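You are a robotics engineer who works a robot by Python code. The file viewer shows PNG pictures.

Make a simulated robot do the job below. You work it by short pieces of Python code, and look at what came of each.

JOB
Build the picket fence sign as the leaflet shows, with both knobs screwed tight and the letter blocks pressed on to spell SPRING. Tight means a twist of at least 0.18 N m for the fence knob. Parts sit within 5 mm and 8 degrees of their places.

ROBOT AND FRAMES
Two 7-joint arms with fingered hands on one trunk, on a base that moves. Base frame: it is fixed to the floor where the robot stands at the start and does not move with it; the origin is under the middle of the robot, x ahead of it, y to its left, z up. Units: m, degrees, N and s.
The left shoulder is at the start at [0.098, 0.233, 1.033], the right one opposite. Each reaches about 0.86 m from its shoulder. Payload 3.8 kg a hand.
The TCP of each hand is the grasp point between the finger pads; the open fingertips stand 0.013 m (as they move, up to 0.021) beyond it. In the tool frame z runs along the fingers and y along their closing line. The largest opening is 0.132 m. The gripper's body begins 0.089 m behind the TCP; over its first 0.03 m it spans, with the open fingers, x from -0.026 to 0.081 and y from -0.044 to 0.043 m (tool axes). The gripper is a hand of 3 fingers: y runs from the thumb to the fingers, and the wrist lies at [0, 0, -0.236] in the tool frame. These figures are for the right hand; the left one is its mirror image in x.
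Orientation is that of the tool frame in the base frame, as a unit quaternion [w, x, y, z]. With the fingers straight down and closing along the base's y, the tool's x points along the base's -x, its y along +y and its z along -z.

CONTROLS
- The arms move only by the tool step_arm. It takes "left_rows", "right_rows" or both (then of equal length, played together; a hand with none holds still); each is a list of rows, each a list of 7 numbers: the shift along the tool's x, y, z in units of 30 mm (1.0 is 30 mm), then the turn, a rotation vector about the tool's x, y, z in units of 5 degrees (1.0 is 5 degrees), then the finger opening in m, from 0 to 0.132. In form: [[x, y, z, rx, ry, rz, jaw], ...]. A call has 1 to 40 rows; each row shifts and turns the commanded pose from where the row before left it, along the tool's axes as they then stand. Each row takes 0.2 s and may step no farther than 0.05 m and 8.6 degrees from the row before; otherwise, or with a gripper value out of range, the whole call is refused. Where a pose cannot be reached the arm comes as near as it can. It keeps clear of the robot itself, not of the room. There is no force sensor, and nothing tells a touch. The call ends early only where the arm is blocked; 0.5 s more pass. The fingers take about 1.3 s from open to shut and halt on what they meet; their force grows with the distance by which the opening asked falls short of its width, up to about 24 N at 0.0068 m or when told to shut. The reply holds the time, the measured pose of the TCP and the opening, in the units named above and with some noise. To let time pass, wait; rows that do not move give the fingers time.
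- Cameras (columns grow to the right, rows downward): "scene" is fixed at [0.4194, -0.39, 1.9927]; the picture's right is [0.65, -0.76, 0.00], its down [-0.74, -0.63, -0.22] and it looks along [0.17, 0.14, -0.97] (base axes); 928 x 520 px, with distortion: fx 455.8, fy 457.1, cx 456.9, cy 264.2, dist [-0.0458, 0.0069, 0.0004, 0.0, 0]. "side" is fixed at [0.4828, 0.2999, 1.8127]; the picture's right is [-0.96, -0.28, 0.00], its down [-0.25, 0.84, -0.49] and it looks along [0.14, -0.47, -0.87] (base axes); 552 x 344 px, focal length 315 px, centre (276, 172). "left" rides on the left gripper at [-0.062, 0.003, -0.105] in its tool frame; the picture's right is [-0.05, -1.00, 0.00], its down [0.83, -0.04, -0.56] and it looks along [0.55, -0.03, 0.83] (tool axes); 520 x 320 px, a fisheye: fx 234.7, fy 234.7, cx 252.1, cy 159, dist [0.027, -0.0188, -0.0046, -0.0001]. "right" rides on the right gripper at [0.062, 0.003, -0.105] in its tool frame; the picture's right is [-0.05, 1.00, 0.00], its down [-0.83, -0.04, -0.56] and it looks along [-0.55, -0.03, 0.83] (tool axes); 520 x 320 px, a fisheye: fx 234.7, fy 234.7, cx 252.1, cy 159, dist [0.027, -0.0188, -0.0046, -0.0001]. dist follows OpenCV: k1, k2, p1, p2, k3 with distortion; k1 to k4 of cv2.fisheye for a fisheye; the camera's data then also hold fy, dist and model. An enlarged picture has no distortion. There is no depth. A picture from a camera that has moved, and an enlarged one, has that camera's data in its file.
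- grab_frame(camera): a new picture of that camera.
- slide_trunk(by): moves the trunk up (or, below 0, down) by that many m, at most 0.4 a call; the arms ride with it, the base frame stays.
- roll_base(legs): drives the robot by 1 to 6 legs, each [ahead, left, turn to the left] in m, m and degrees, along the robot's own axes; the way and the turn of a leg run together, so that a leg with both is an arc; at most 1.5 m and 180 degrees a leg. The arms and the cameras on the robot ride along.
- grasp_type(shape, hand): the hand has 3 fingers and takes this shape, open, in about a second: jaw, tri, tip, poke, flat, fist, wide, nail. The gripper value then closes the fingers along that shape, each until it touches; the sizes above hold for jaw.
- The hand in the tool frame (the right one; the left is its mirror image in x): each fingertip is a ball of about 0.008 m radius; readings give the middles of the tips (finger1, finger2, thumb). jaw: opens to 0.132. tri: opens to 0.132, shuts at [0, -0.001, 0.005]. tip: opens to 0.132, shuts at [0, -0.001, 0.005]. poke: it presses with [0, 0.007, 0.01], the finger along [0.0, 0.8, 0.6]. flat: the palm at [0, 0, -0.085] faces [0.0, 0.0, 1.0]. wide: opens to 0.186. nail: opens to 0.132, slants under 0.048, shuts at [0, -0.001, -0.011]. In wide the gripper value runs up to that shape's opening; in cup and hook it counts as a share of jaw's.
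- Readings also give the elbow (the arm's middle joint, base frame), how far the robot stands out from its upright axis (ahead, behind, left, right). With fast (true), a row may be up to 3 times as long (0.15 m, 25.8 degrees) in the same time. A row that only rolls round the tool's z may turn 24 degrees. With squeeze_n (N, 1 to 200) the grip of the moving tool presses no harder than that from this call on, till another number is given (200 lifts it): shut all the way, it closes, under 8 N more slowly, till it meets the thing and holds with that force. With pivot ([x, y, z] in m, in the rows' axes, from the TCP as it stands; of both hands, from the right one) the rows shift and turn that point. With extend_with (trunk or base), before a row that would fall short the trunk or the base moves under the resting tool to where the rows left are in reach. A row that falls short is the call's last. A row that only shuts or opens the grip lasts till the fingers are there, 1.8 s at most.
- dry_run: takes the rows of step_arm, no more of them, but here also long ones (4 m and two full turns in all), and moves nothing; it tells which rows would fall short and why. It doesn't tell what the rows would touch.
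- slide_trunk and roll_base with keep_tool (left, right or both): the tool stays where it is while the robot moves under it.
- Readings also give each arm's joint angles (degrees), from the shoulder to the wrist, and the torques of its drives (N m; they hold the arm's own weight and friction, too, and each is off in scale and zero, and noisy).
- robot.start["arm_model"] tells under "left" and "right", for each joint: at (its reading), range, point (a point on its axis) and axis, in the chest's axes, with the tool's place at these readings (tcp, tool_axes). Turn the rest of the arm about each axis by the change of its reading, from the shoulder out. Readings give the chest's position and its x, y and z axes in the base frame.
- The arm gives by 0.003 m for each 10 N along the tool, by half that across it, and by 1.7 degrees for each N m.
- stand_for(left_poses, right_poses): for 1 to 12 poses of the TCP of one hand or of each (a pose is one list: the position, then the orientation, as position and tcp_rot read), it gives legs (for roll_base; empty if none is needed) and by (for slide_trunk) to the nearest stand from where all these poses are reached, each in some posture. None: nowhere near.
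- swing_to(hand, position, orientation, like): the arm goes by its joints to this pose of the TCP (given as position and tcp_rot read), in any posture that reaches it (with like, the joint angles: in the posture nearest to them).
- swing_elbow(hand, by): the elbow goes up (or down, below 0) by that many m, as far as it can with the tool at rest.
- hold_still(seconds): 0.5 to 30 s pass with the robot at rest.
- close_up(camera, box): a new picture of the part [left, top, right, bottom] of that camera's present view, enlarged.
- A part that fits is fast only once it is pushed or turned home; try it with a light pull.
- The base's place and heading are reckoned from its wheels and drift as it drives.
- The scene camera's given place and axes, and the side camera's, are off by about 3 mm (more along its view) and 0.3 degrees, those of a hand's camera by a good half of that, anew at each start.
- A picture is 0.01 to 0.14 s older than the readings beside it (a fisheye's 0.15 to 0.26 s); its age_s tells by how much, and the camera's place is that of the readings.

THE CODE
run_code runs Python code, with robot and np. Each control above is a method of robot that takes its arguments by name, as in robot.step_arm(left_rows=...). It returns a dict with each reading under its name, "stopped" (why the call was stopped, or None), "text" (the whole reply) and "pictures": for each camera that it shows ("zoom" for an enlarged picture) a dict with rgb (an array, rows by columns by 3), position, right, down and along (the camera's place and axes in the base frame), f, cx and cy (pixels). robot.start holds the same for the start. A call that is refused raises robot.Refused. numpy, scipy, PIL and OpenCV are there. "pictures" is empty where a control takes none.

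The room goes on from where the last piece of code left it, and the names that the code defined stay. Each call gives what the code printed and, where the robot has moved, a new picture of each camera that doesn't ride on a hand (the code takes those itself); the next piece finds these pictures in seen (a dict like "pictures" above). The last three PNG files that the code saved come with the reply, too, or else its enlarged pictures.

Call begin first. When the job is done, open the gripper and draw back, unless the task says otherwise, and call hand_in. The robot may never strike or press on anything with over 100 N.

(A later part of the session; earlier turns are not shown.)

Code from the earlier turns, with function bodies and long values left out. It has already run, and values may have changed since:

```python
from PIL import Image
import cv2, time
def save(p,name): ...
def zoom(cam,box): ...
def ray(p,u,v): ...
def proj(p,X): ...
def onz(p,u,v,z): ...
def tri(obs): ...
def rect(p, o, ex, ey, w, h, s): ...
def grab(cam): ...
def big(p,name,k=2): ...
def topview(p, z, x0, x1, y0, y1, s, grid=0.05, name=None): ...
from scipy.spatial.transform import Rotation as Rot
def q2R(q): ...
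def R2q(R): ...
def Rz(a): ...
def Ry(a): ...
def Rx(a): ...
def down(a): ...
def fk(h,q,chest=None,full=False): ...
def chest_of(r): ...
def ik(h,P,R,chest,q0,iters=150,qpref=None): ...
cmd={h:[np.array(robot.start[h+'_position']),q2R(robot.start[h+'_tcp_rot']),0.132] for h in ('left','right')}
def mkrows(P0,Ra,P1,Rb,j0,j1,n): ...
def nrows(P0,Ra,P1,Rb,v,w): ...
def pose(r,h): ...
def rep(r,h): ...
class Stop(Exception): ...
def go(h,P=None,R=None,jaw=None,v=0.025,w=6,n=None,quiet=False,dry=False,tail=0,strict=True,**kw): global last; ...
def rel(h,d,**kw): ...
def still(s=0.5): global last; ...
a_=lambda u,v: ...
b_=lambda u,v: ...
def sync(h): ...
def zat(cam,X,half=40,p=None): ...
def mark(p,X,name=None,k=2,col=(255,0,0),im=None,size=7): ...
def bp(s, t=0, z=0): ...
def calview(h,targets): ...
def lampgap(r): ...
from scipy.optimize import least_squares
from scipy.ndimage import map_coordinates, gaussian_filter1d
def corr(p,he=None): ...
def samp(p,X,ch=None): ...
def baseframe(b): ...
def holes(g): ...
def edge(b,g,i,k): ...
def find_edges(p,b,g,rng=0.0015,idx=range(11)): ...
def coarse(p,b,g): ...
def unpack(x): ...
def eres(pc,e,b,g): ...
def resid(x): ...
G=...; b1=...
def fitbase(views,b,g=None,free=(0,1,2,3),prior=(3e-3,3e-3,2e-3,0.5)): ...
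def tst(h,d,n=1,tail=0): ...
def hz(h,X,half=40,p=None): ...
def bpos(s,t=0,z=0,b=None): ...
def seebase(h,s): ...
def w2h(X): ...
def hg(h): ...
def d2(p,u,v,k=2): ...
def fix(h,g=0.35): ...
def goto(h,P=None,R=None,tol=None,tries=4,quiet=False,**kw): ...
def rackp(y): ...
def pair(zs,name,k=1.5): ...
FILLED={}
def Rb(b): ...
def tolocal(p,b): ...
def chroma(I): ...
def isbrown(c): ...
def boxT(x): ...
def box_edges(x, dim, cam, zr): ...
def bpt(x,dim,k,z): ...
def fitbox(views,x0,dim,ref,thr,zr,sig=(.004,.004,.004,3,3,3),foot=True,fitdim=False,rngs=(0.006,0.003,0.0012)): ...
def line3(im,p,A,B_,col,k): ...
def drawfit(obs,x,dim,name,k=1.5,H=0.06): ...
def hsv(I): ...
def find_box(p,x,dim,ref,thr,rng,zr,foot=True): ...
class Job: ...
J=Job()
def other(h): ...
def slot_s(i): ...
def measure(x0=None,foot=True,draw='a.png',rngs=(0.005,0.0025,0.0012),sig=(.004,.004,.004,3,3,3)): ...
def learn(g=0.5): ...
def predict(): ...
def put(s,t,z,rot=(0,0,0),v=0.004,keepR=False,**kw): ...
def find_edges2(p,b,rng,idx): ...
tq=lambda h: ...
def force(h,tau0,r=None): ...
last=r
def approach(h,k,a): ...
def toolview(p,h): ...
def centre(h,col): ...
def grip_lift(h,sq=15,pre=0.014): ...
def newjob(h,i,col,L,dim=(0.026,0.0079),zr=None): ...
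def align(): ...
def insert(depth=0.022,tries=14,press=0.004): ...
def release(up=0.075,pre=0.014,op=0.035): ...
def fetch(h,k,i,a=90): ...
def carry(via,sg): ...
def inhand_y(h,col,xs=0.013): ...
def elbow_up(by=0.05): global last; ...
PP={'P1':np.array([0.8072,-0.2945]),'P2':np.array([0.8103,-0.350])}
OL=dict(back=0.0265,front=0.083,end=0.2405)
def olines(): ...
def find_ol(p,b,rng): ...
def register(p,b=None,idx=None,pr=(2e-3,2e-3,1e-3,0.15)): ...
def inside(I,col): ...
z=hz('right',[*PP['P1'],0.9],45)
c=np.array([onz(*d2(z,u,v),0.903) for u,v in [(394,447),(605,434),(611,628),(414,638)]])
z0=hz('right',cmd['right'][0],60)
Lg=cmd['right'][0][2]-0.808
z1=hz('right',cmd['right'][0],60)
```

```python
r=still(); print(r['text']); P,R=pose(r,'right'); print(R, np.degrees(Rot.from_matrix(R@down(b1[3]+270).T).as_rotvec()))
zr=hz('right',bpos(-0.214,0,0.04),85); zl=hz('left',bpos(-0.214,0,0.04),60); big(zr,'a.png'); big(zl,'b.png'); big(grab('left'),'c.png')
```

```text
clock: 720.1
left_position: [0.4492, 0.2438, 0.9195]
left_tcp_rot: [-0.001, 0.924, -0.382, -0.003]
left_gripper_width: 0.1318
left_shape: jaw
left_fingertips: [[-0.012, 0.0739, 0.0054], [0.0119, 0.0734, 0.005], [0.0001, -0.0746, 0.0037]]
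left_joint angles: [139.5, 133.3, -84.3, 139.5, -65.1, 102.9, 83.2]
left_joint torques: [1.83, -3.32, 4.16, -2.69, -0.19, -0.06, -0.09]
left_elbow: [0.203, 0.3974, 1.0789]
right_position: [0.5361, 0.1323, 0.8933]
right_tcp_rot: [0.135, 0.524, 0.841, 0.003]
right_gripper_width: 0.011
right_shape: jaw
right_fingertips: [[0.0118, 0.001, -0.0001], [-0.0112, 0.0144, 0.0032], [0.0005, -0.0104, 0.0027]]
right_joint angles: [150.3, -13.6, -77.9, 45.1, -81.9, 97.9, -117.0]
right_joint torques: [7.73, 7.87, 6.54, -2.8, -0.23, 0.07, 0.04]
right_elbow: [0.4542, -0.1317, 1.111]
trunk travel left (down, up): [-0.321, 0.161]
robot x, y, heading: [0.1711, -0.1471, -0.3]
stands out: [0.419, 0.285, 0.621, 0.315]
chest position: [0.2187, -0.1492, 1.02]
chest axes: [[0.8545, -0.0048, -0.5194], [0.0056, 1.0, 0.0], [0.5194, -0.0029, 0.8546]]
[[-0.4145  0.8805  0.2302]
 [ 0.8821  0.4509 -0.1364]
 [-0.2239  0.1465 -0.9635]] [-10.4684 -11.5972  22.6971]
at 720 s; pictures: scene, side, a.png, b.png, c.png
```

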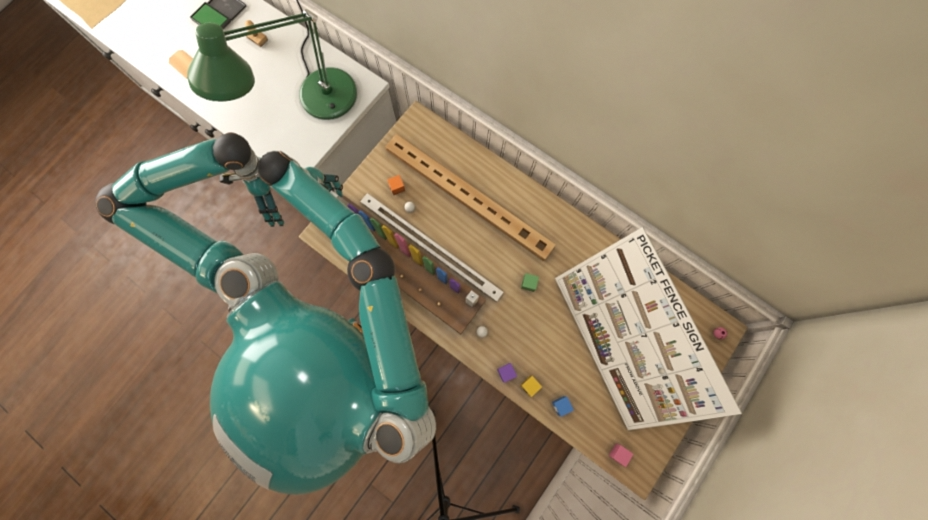

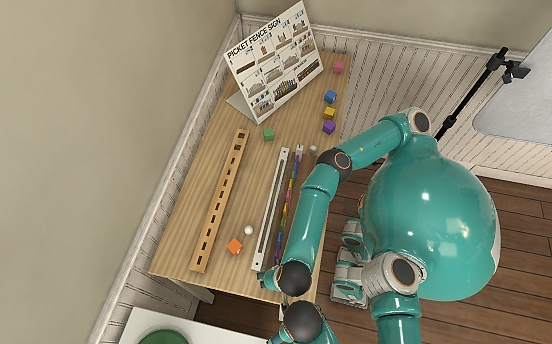

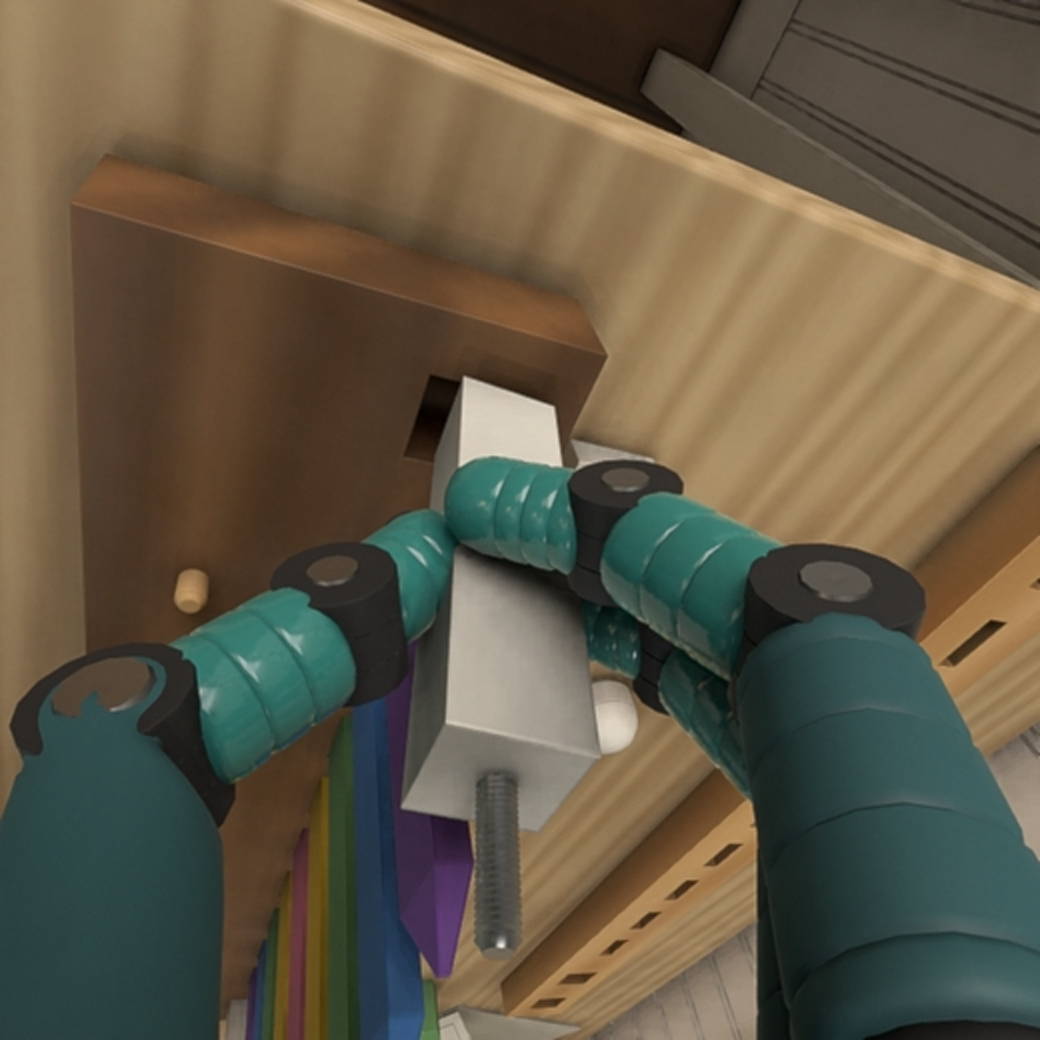

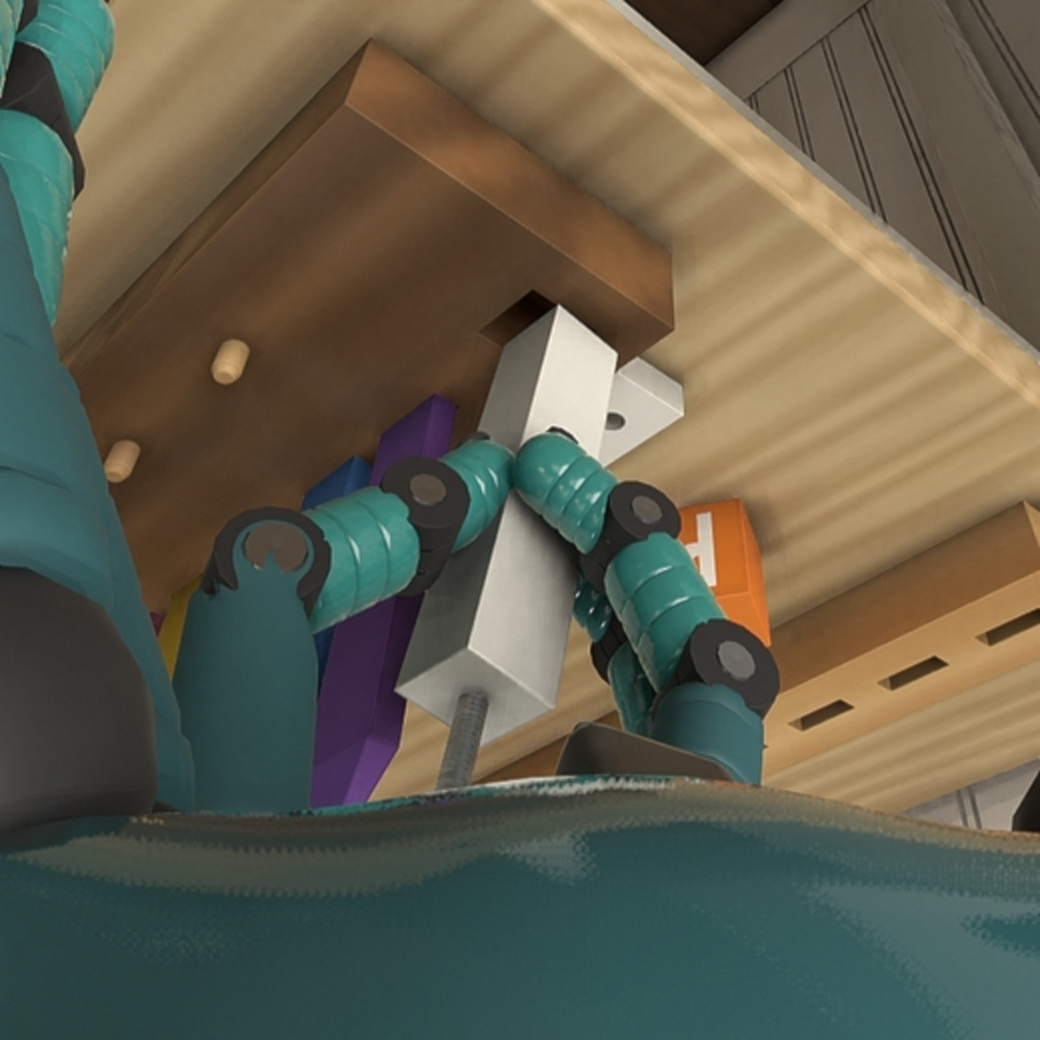

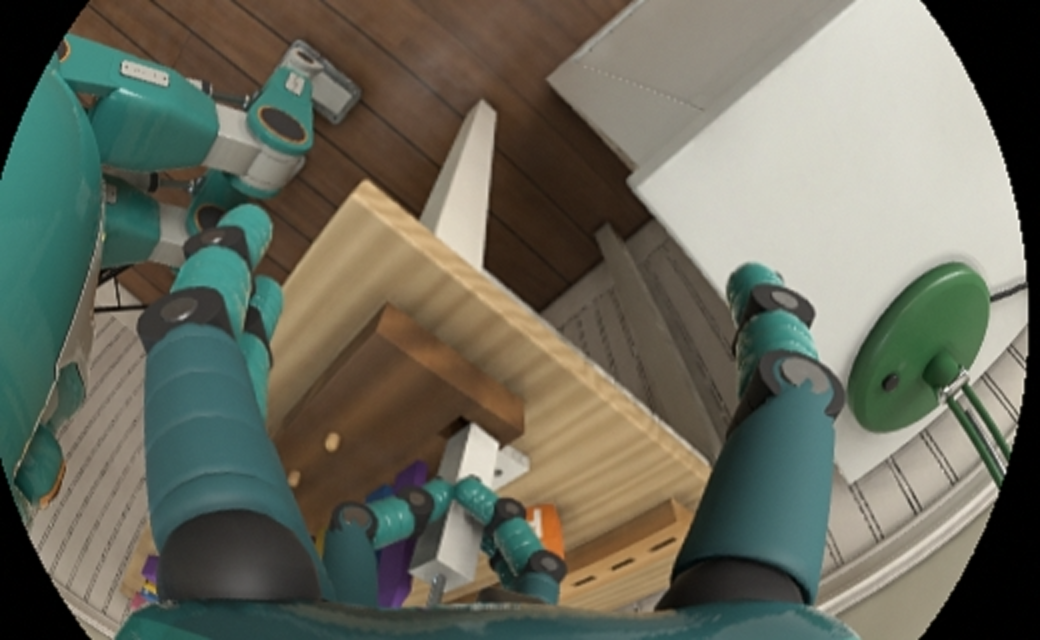

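```python
def regpts(p,obs):
    pr=np.array([3e-3,3e-3,1.5e-3,0.15])
    def f(d):
        q=tolocal(p,b1+d*pr); return np.r_[np.concatenate([proj(q,X)[0]-[(u+.5)/2-.5,(v+.5)/2-.5] for X,u,v in obs]),d*0.3]
    s=least_squares(f,np.zeros(4)); q=tolocal(p,b1+s.x*pr); q['b']=b1+s.x*pr; print('reg',s.x*pr*[1e3,1e3,1e3,1],np.abs(s.fun[:-4]).max().round(1)); return q
e,bk,fr,ps,pw=OL['end'],OL['back'],OL['front'],G['ps'],G['pw']/2
qr=regpts(zr,[([-e,-fr,0],71,204),([-e,bk,0],607,355),([-ps-pw,-pw,0],429,375),([-ps+pw,-pw,0],403,457)])
ql=regpts(zl,[([-e,-fr,0],344,105),([-e,bk,0],675,328),([-ps-pw,-pw,0],532,290),([-ps+pw,-pw,0],479,332)])
ob=[(qr,(-1,-1,1),447,724),(qr,(-1,1,1),600,756),(qr,(1,1,1),537,830),(qr,(1,-1,1),402,808),(qr,(-1,-1,0),463,376),(qr,(-1,1,0),555,406),
    (ql,(-1,-1,1),467,648),(ql,(-1,1,1),555,705),(ql,(1,-1,1),395,690),(ql,(-1,-1,0),559,304),(ql,(-1,1,0),617,353),(ql,(1,-1,0),503,347)]
def fitpts(ob,x0,L=None,dim=(0.022,0.022)):
    f=lambda x:np.concatenate([proj(q,bpt(x[:6],dim,k,k[2]*(L or x[6])))[0]-[(u+.5)/2-.5,(v+.5)/2-.5] for q,k,u,v in ob])
    s=least_squares(f,np.r_[x0,0.095],x_scale=[1e-3]*3+[1]*3+[1e-3]); print(s.x,np.abs(s.fun).max()); return s.x
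xp=fitpts(ob,J.x); print((xp[:3]-[-ps,0,0])*1e3)
```

```text
reg [-4.8362 -1.5176 -1.3115 -0.0211] 0.4
reg [-2.9773 -3.571   0.6364  0.2482] 0.5
[-0.2181  0.0056  0.0056  8.755   0.9229 -0.0824  0.0946] 1.096328671760773
[-3.9286  5.6117  5.5599]
at 720 s; pictures: none, as the robot has not moved
```

```python
def teal(I):
    h,s,v=hsv(I); return ((h>140)&(h<205)&(s>0.3))|(v<0.1)
def all_edges(x,dim,H,cam,step=0.006):
    o,R=boxT(x); c=R.T@(cam-o); w,t=dim[0]/2,dim[1]/2; E=[]
    vs={('s',1):c[0]>w,('s',-1):c[0]<-w,('t',1):c[1]>t,('t',-1):c[1]<-t}; top=c[2]>H
    for a in (1,-1):
        for b in (1,-1):
            if vs['s',a] or vs['t',b]:
                for z in np.arange(0.003,H-0.002,step): E.append(((a,b),z,np.array([0,0,1.])))
    for a in (1,-1):
        for f in (-.6,-.2,.2,.6):
            if vs['s',a]: E.append(((a,f),0,np.array([0,1.,0])))
            if vs['t',a]: E.append(((f,a),0,np.array([1.,0,0])))
            if top or vs['s',a]: E.append(((a,f),H,np.array([0,1.,0])))
            if top or vs['t',a]: E.append(((f,a),H,np.array([1.,0,0])))
    return E
def track_edges(p,x,dim,H,rng,zmin=0.0006):
    o,R=boxT(x); out=[]; Hh,W=p['rgb'].shape[:2]; F=[p['rgb'][...,cc].astype(np.float32) for cc in range(3)]
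    for k,z,d in all_edges(x,dim,H,p['position']):
        c=bpt(x,dim,k,z)
        if c[2]<zmin: continue
        uv=proj(p,[c,c+R@d*0.0015]); tt=uv[1]-uv[0]; L=np.linalg.norm(tt)
        if L<0.7: continue
        n=np.array([tt[1],-tt[0]])/L; pxmm=p['f']/((c-p['position'])@p['along'])/1000; rp=rng*1000*pxmm
        ds=np.arange(-rp-3,rp+3,0.25); U=uv[0]+np.linspace(-1,1,5)[:,None,None]*tt+ds[None,:,None]*n
        if not((U[...,0]>1)&(U[...,0]<W-2)&(U[...,1]>1)&(U[...,1]<Hh-2)).all(): continue
        I=np.stack([map_coordinates(F[cc],[U[...,1],U[...,0]],order=1) for cc in range(3)],-1).mean(0)
        gm=np.linalg.norm(gaussian_filter1d(I,2.5,axis=0,order=1),axis=1)*4; j=12+np.argmax(gm[12:-12])
        if gm[j]<6 or j in (12,len(ds)-13) or teal(I[j-11:j+12]).mean()>0.25: continue
        out.append((k,z,uv[0]+ds[j]*n,n,pxmm))
    return out
def trackbox(views,x0,dim,H,rngs=(0.003,0.0015,0.0007),sig=(.003,.003,.003,3,3,3),zmin=0.0006):
    x0=np.array(x0,float); sig=np.array(sig); x=x0.copy()
    for rng in rngs:
        obs=[(p,track_edges(p,x,dim,H,rng,zmin)) for p in views]
        def f(d):
            xx=x0+d*sig; r=[]
            for p,e in obs:
                if e:
                    uv=proj(p,[bpt(xx,dim,k,z) for k,z,_,_,_ in e]); r+=[(q-u)@n/s for q,(_,_,u,n,s) in zip(uv,e)]
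            return np.r_[r,d*0.08]
        s=least_squares(f,(x-x0)/sig,loss='cauchy',f_scale=max(0.15,rng*200)); x=x0+s.x*sig
    return x,obs,float(np.median(np.abs(s.fun[:-6])))
LB={'right':qr['b'],'left':ql['b']}
def measure2(x0=None,zc=0.035,rngs=(0.003,0.0015,0.0007)):
    T=bpos(slot_s(J.i),0,zc)
    vs=[register(hz(h,T,hf),b=LB[h]) for h,hf in zip((J.h,other(J.h)),J.half)]
    for h,v in zip((J.h,other(J.h)),vs):
        if v['ne']>=10: LB[h]=v['b']
    P,R=pose(last,J.h); Rl=Rb(vs[0]['b']); J.tcp=Rl.T@(P-vs[0]['b'][:3]); J.tR=Rl.T@R
    if x0 is None: x0=np.r_[J.tcp+J.tR@J.inh[0],np.degrees(Rot.from_matrix(J.tR@J.inh[1]).as_rotvec())]
    x,obs,m=trackbox(vs,x0,J.dim,J.H,rngs); drawfit(obs,x,J.dim,'a.png',H=J.H); J.x=x; J.vs=vs
    print('foot',((x[:3]-[slot_s(J.i),0,0])*1e3).round(2),'rot',x[3:].round(1),'slip',((x-x0)*[1e3,1e3,1e3,1,1,1]).round(1),[len(e) for _,e in obs],[v['ne'] for v in vs],round(m,2),'w',last[J.h+'_gripper_width'])
J.H=0.0946; J.half=(85,50)
measure2(xp[:6]); learn(1)
put(-0.001,0.002,0.009,v=0.002); measure2(); learn(1)
```

```text
foot [-4.12  5.66  5.32] rot [ 8.9  1.1 -0.2] slip [-0.2  0.  -0.2  0.1  0.1 -0.1] [44, 51] [22, 21] 0.06 w 0.011
foot [-1.07  0.52  9.58] rot [ 0.9 -0.1  0.1] slip [-0.5 -1.3 -1.2  1.1 -0.2  0.4] [41, 52] [24, 21] 0.06 w 0.0076
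at 722 s; pictures: scene, side, a.png
```

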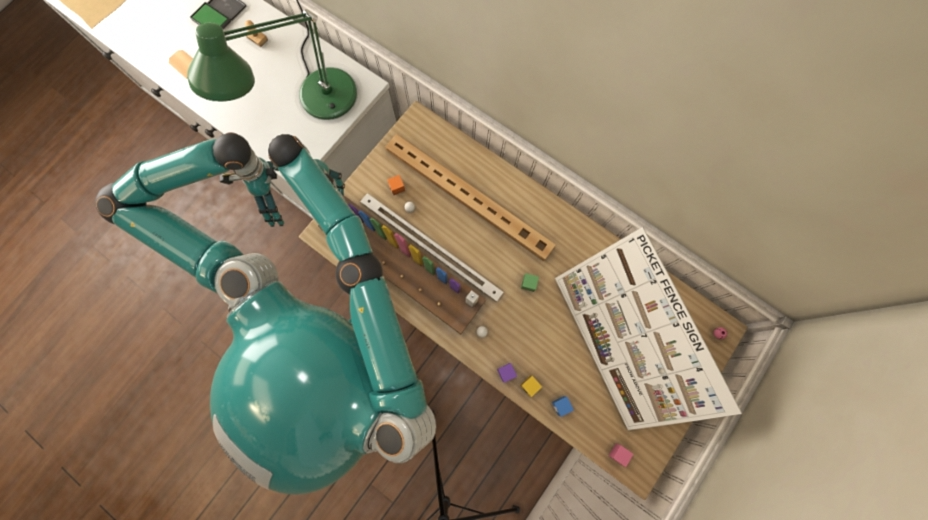

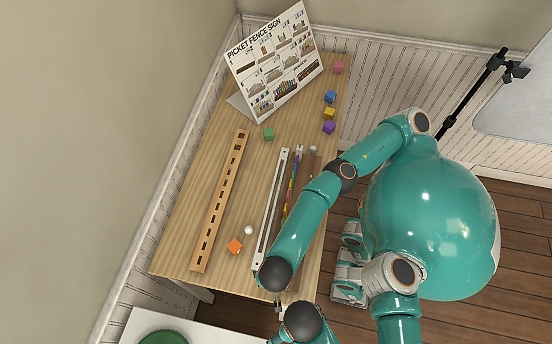

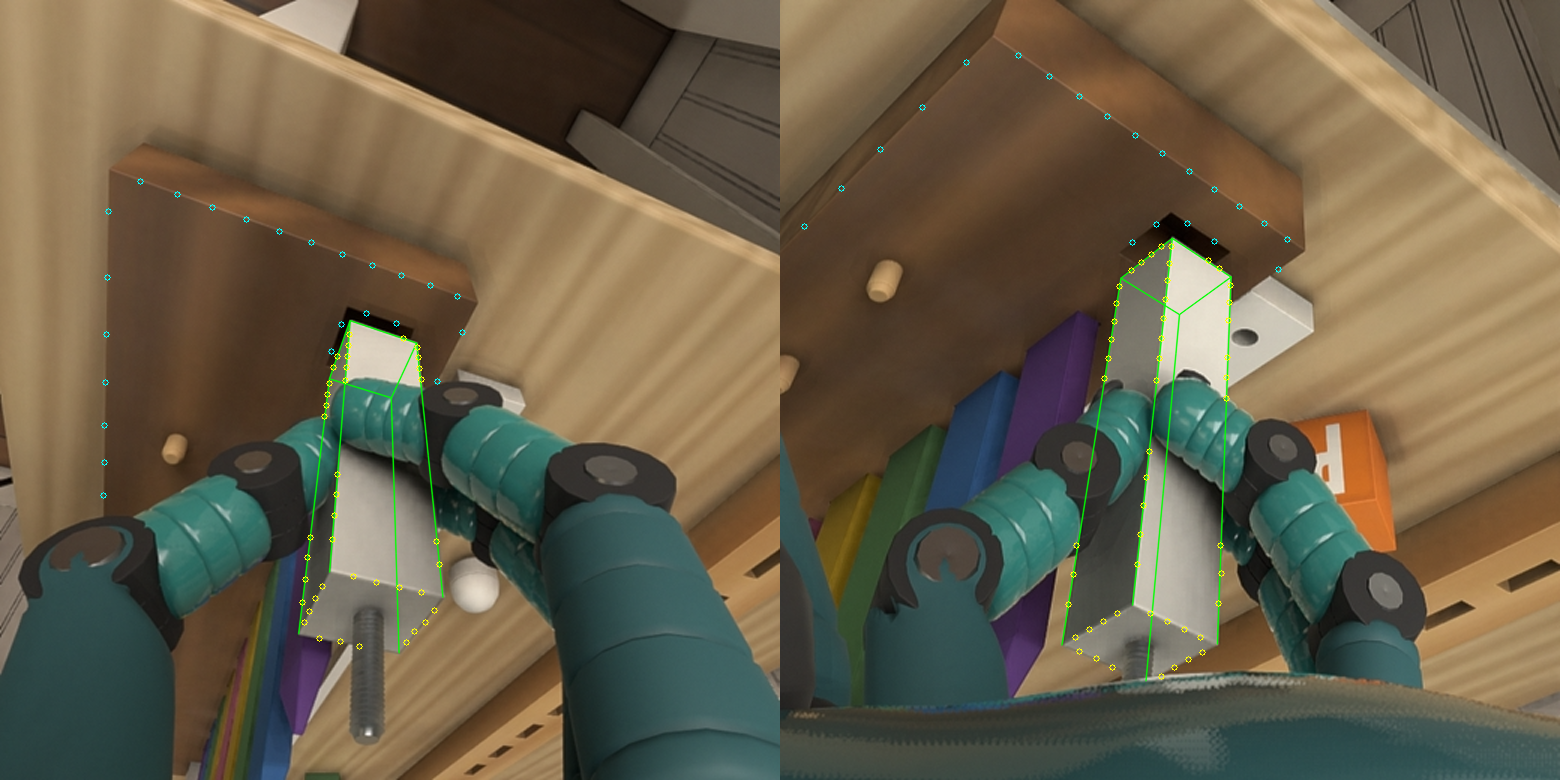

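```python
put(0,0,0.003,v=0.003); measure2(); learn(0.6)
ok=np.abs(J.x[3:]).max()<2 and np.abs(J.x[:2]-[slot_s(0),0]).max()<0.002
if ok:
    t0=tq('right'); put(0,0,-0.003,v=0.003,keepR=True); F=force('right',t0); print(F.round(1)); measure2()
```

```text
foot [-0.39  0.5   2.34] rot [0.  0.2 0.1] slip [ 2.3  0.3  0.3 -0.3  0.2 -0.1] [43, 51] [23, 21] 0.07 w 0.0076
[0.6 0.4 1. ]
foot [ 0.1   0.74 -3.62] rot [-0.5 -0.1 -0.2] slip [ 1.4  1.3 -2.8 -0.5 -0.2 -0.2] [33, 42] [20, 17] 0.06 w 0.0079
at 725 s; pictures: scene, side, a.png
```

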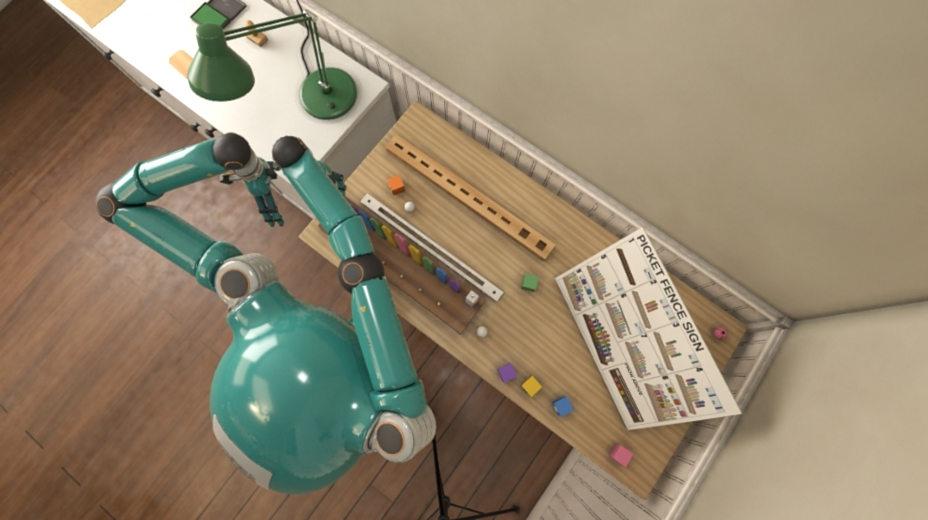

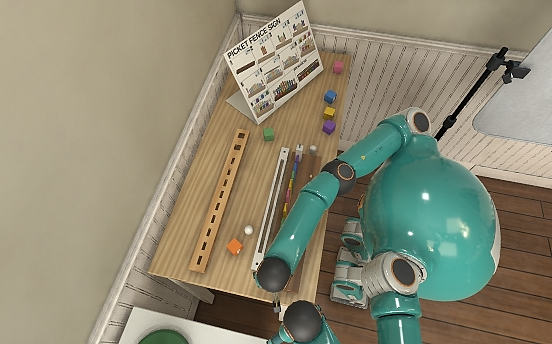

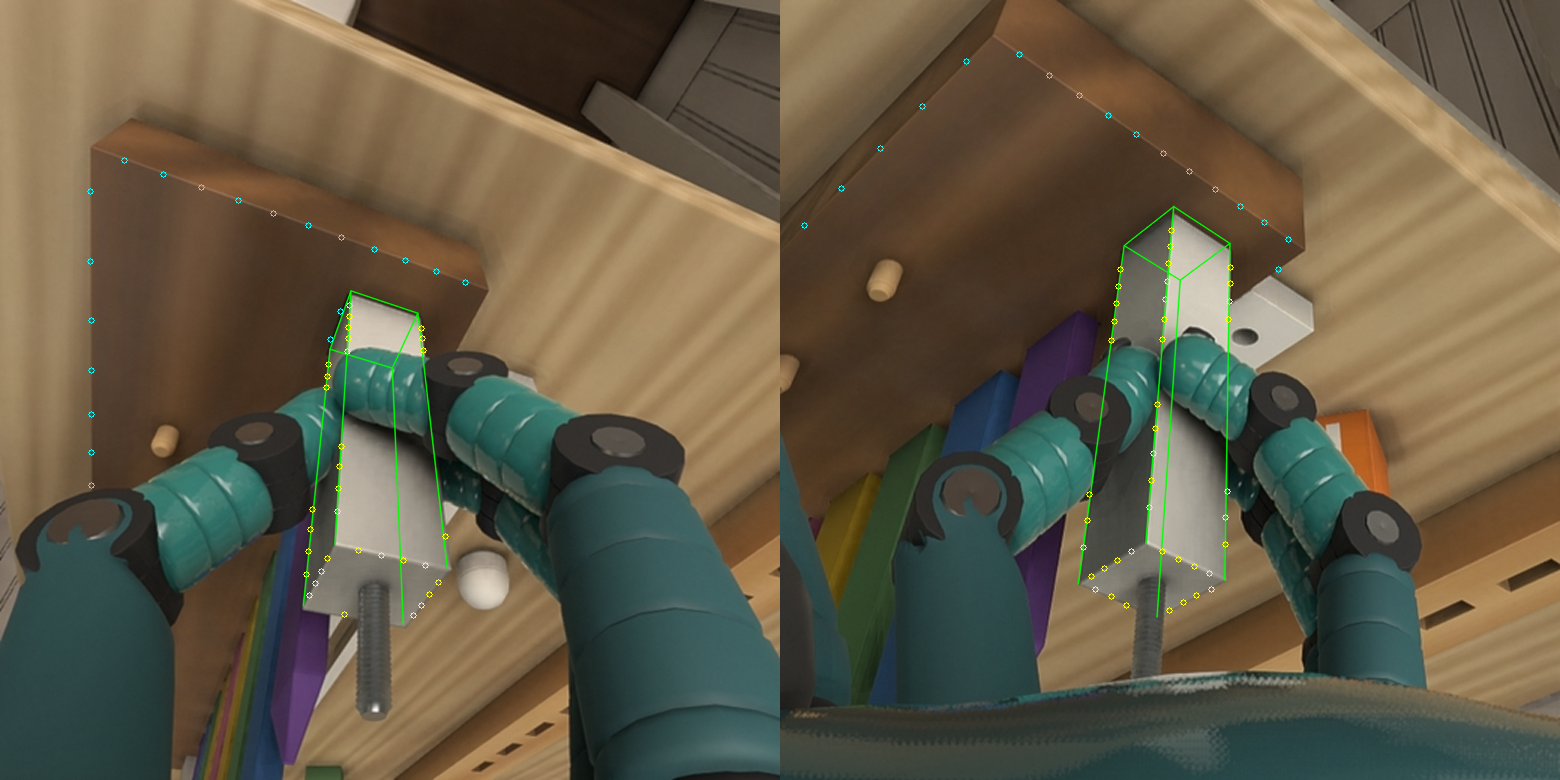

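```python
for z in (-0.007,-0.011,-0.015,-0.019,-0.022,-0.0235):
    put(0,0,z,v=0.003,keepR=True); F=force('right',t0); print(z,F.round(1)); measure2()
    if F[2]<-5 or np.abs(F[:2]).max()>4: break
```

```text
-0.007 [-0.4  0.3  1.5]
foot [ 0.95  0.99 -8.05] rot [-0.2  0.  -0.2] slip [ 1.3  1.4 -4.1 -0.2 -0.2 -0.2] [28, 43] [20, 17] 0.06 w 0.0079
-0.011 [0.3 0.4 1. ]
foot [  0.96   0.84 -12.75] rot [-0.5  0.6 -0.2] slip [-0.2  0.7 -2.5 -0.5  0.3 -0.2] [25, 40] [19, 17] 0.07 w 0.0079
-0.015 [-0.   0.3  1.1]
foot [  0.91   0.87 -15.83] rot [-0.3  0.5 -0.2] slip [ 0.2  0.1 -2.6 -0.3  0.3 -0.3] [26, 37] [19, 17] 0.07 w 0.0079
-0.019 [-0.1  0.5  2. ]
foot [  1.16   0.98 -19.88] rot [-0.3  0.4 -0.2] slip [ 0.1 -0.6 -2.6 -0.3  0.2 -0.2] [27, 36] [19, 17] 0.08 w 0.0079
-0.022 [ 2.2  0.  -4.4]
foot [  6.85   4.83 -24.15] rot [-0.5  0.5 -1.3] slip [ 6.2  1.6 -5.7 -0.5  0.3 -1.3] [21, 29] [11, 17] 0.09 w 0.0078
-0.0235 [ 0.1 -0.6 -7.6]
foot [  1.1    0.88 -20.24] rot [-0.2  0.7 -0.2] slip [-2.2 -1.5 -1.3 -0.2  0.8 -0. ] [26, 35] [19, 17] 0.07 w 0.0079
at 732 s; pictures: scene, side, a.png
```

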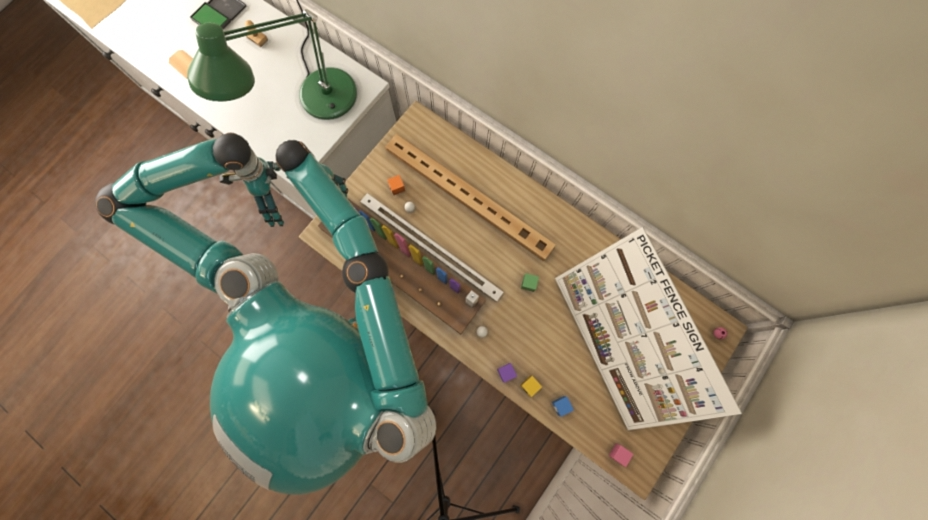

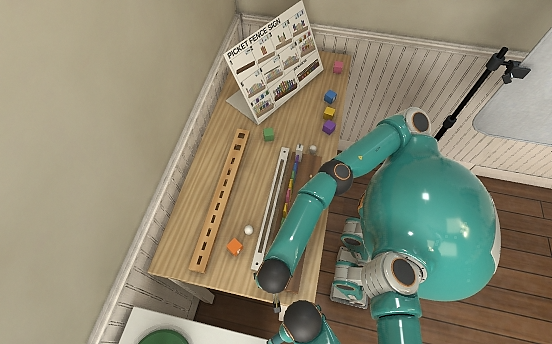

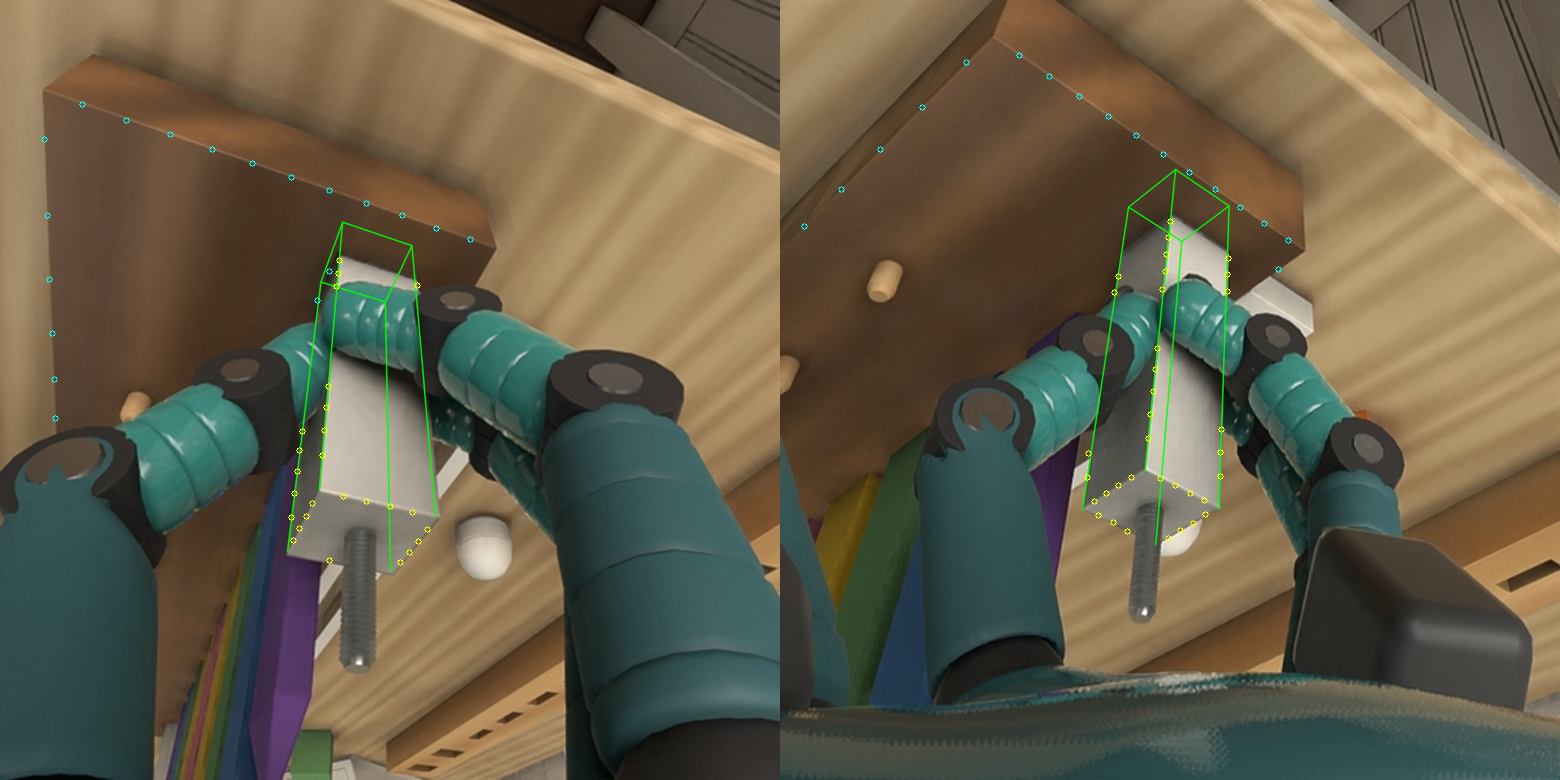

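```python
put(0,0,-0.0205,v=0.003,keepR=True)
xs=J.x.copy()
go('right',jaw=0.03,quiet=True); go('right',jaw=0.065,quiet=True); still(); measure2(xs); FILLED[0]=1
print(cmd['right'][1])
rel('right',[0,0,0.11],v=0.012); still(); fix('right')
goto('right',[0.60,0.08,1.0],down(b1[3]+270))
zl=hz('left',bpos(-0.214,0,0.04),50); big(zl,'b.png')
```

```text
foot [  1.24   1.   -20.2 ] rot [-0.   0.4 -0.1] slip [ 0.1  0.1  0.   0.2 -0.3  0.1] [39, 51] [18, 17] 0.07 w 0.0642
[[-0.4457  0.8931  0.0608]
 [ 0.8787  0.4494 -0.161 ]
 [-0.1711 -0.0183 -0.9851]]
right t=736.8 [0.5422 0.1276 0.9457] err mm [  0.9  -0.7 -34.6] deg [0.16 0.09 0.12] w 0.0642 q [155.6, -24.1, -63.4, 11.2, -86.9, 109.2, -138.8] el [ 0.4  -0.1   1.11] 
right t=739 [0.5941 0.0821 0.9993] err [-5.9  2.1 -0.7] rot [ 0.2 -0.2  0.1] w 0.0642 q [ 146.   -2.  -58.   39.  -87.  109. -108.] lamp 0.086
at 739 s; pictures: scene, side, a.png, b.png
```

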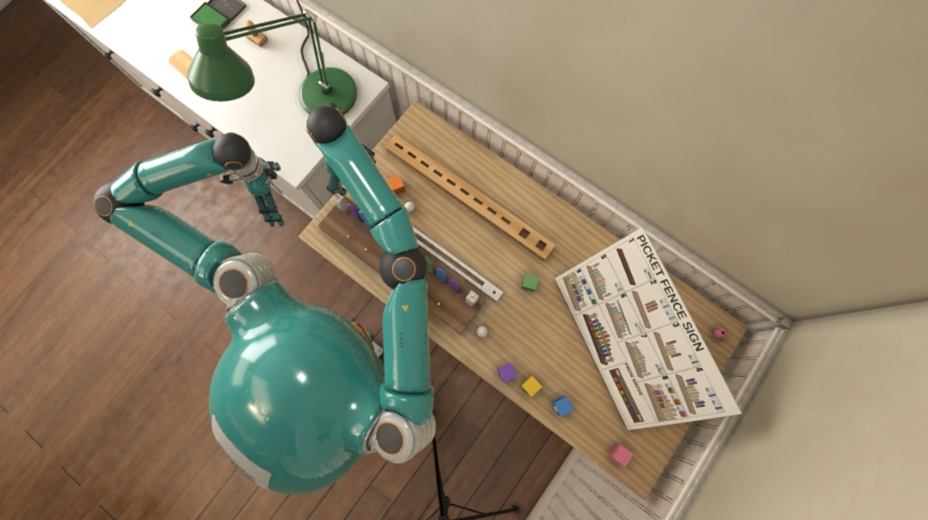

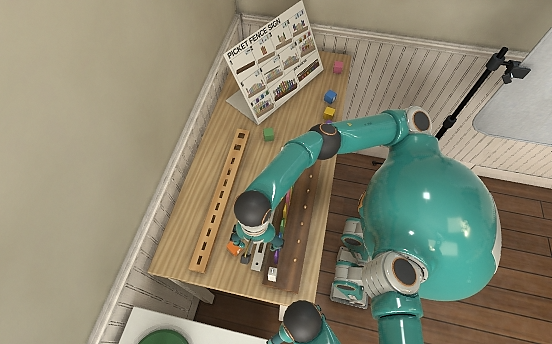

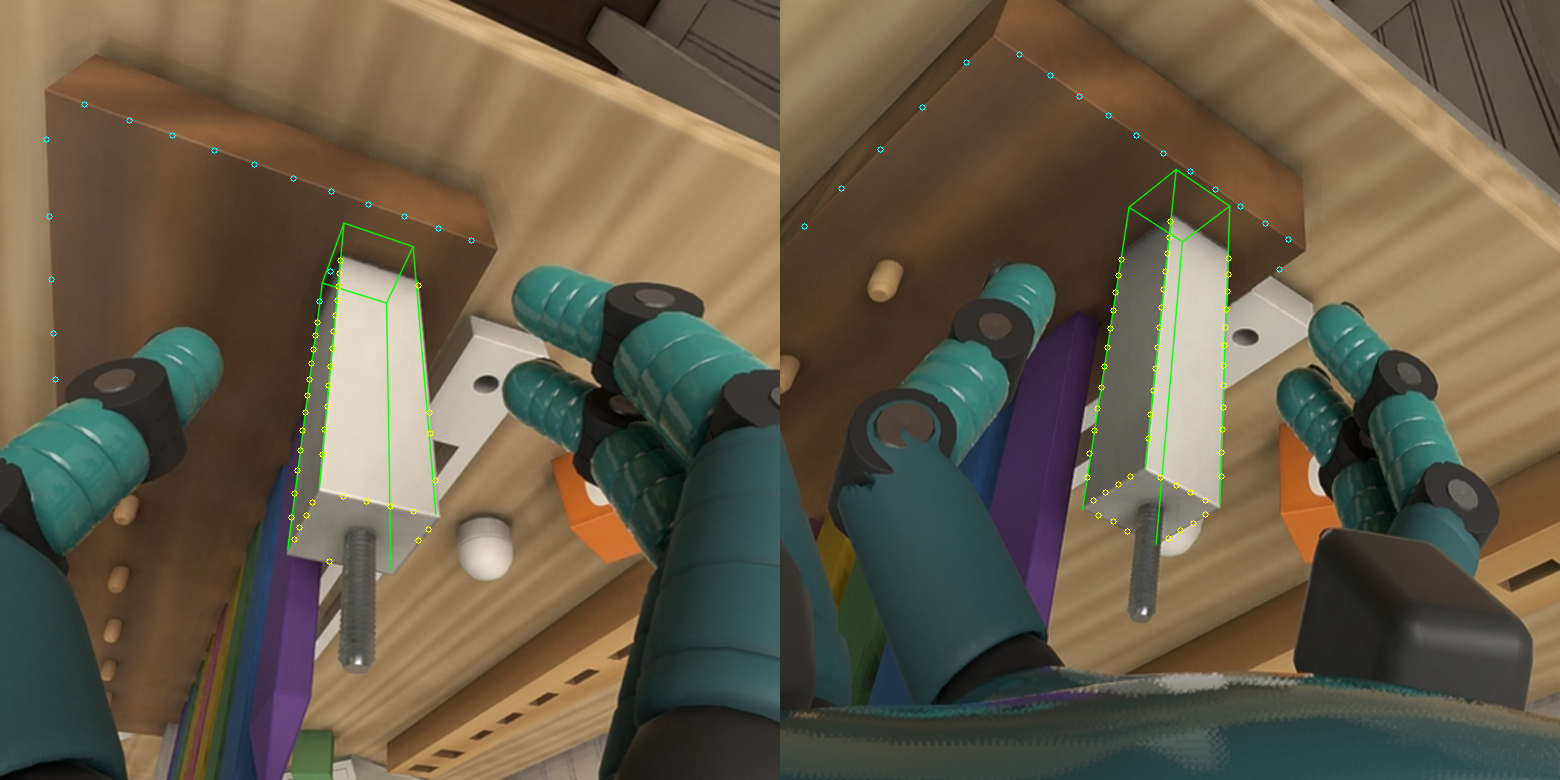

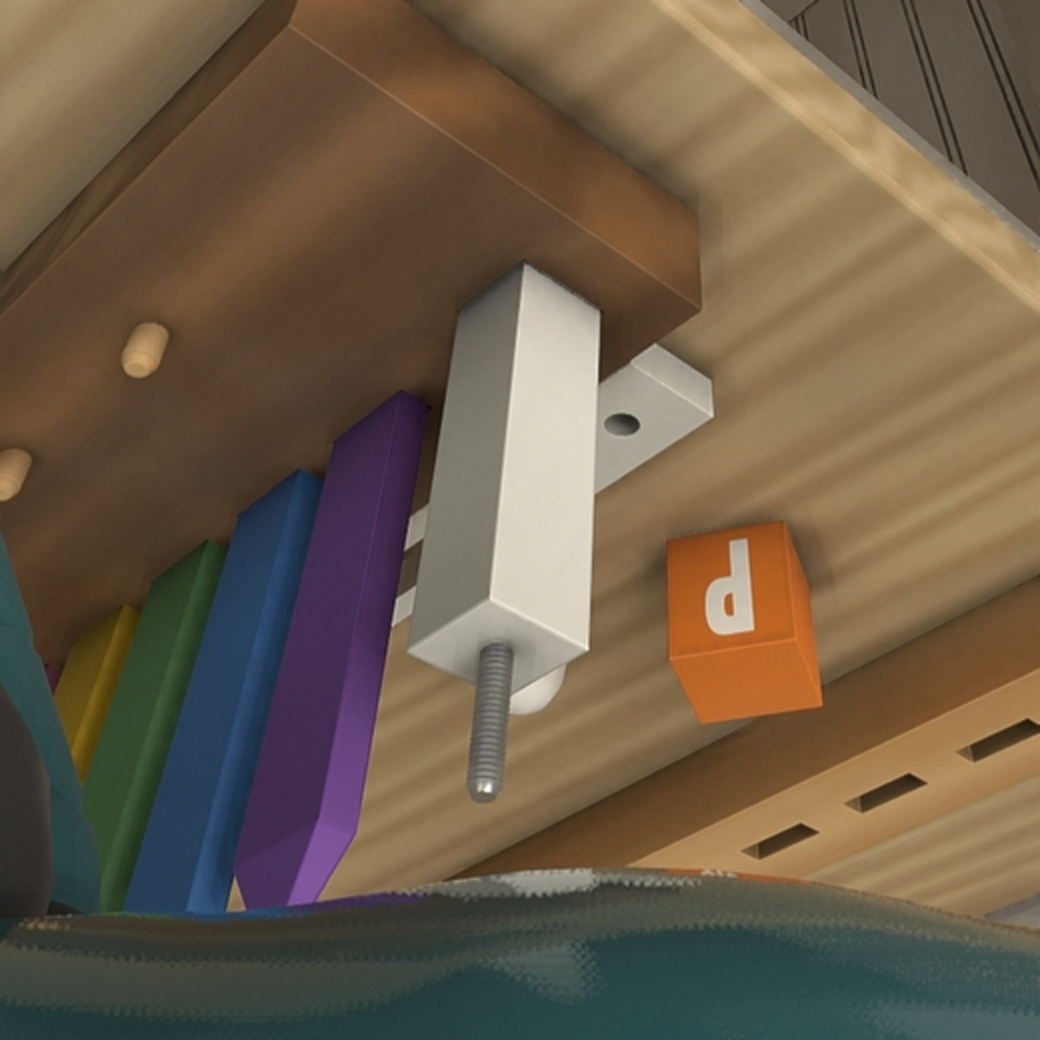

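```python
_go=go
def go(h,P=None,R=None,maxerr=0.009,**kw):
    r=_go(h,P,R,**kw)
    if kw.get('dry'): return r
    e=np.linalg.norm(pose(r,h)[0]-cmd[h][0])
    if e>maxerr:
        print(r['text'][:600]); rep(r,h); cmd[h][:2]=pose(r,h); raise Stop('fell short')
    return r
goto('right',[0.66,-0.02,0.99],down(230),jaw=0.04)
goto('right',[0.68,-0.12,0.94],down(183.3))
p=hg('right'); big(p,'a.png')
pt=toolview(p,'right'); ims=[]
for x0 in (0.012,0.0):
    im=rect(pt,[x0,-0.08,-0.09],[0,1,0],[0,0,1],0.16,0.11,4000).copy()
    for y in np.arange(-0.08,0.08,0.01):
        for zz in np.arange(-0.09,0.02,0.01): cv2.drawMarker(im,(int((y+.08)*4000),int((zz+.09)*4000)),(255,0,0) if abs(y)<1e-6 or abs(zz)<1e-6 else (255,255,0),cv2.MARKER_CROSS,5,1)
    ims.append(im)
Image.fromarray(np.hstack(ims)).save('b.png'); VA=p
```

```text
right t=742 [ 0.6645 -0.0216  0.9878] err [ 4.5 -1.6 -2.2] rot [ 0.1 -0.2  0.2] w 0.0398 q [141.  19. -70.  59. -76. 104. -67.] lamp 0.084
right t=744 [ 0.679  -0.1185  0.9426] err [-1.   1.5  2.6] rot [ 0.1 -0.1  0. ] w 0.0398 q [133.  36. -73.  81. -76.  99. -18.] lamp 0.084
at 744 s; pictures: scene, side, a.png, b.png
```

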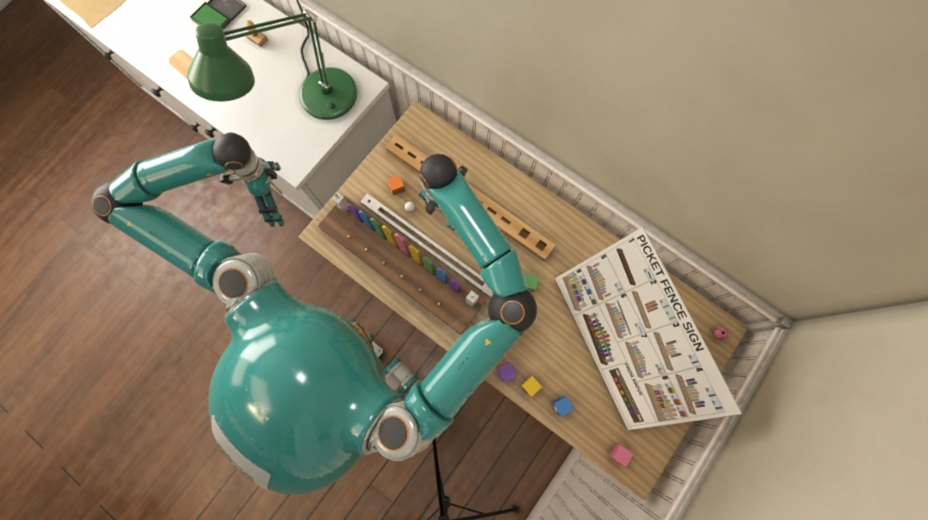

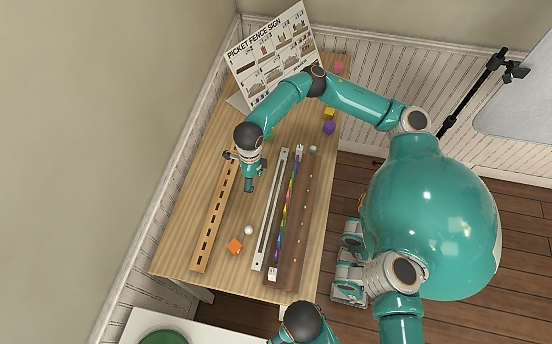

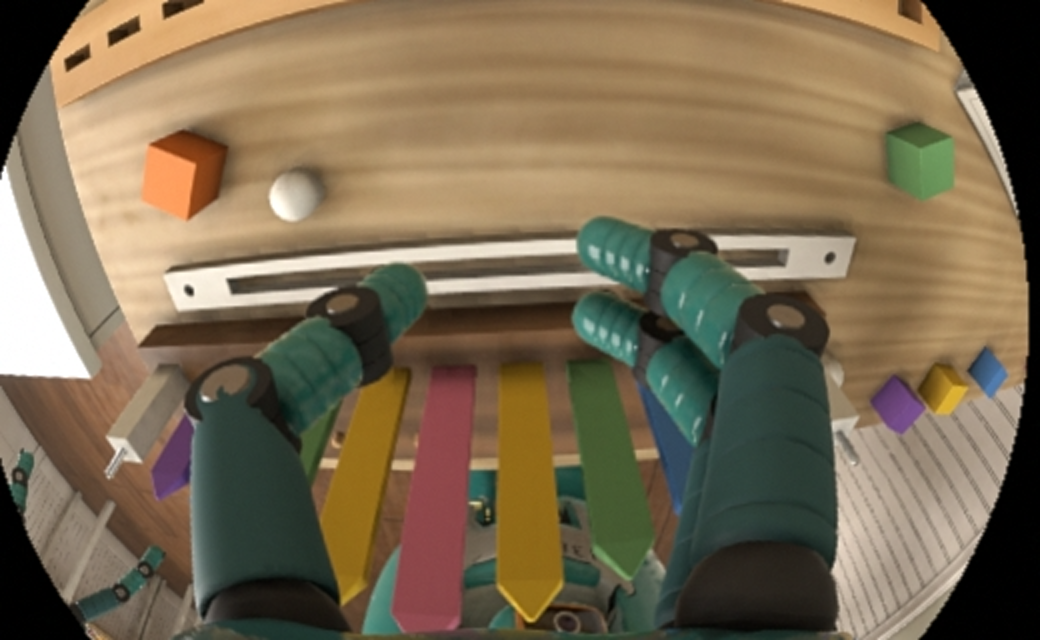

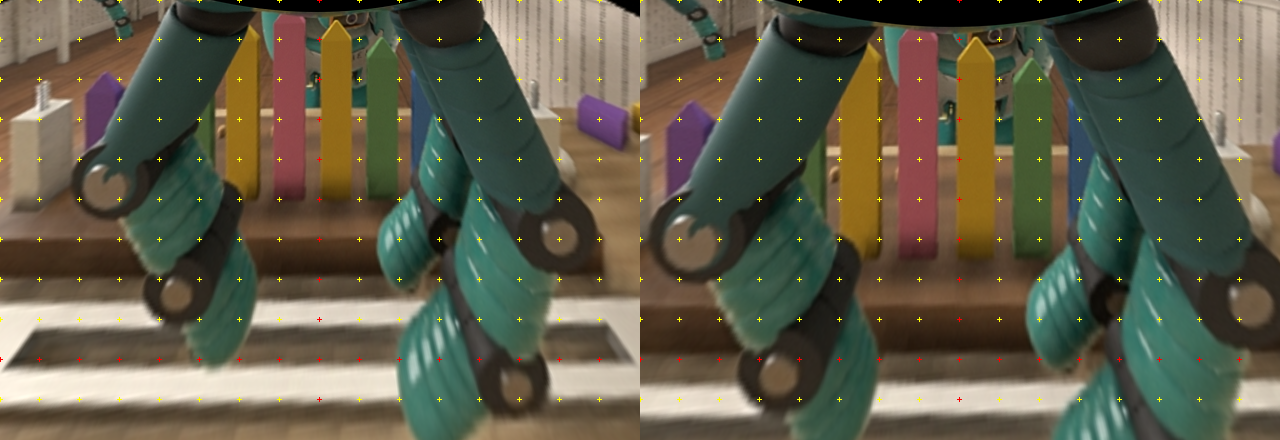

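```python
goto('right',[0.68,-0.32,0.92],down(183.3),jaw=0.1)
za=hz('right',[0.635,-0.335,0.81],35)
goto('right',[0.65,-0.34,0.93],down(93.3))
zb=hz('right',[0.635,-0.335,0.81],35); big(za,'a.png'); big(zb,'b.png')
```

```text
right t=747 [ 0.6773 -0.3192  0.9218] err [-2.7  0.8  1.8] rot [ 0.  -0.2  0. ] w 0.099 q [125.  68. -72. 102. -75.  98. -30.] lamp 0.084
right t=751 [ 0.6505 -0.3416  0.9297] err [ 0.5 -1.6 -0.3] rot [ 0.2 -0.3 -0.1] w 0.099 q [127.  75. -76. 109. -72.  95.  60.] lamp 0.085
at 751 s; pictures: scene, side, a.png, b.png
```

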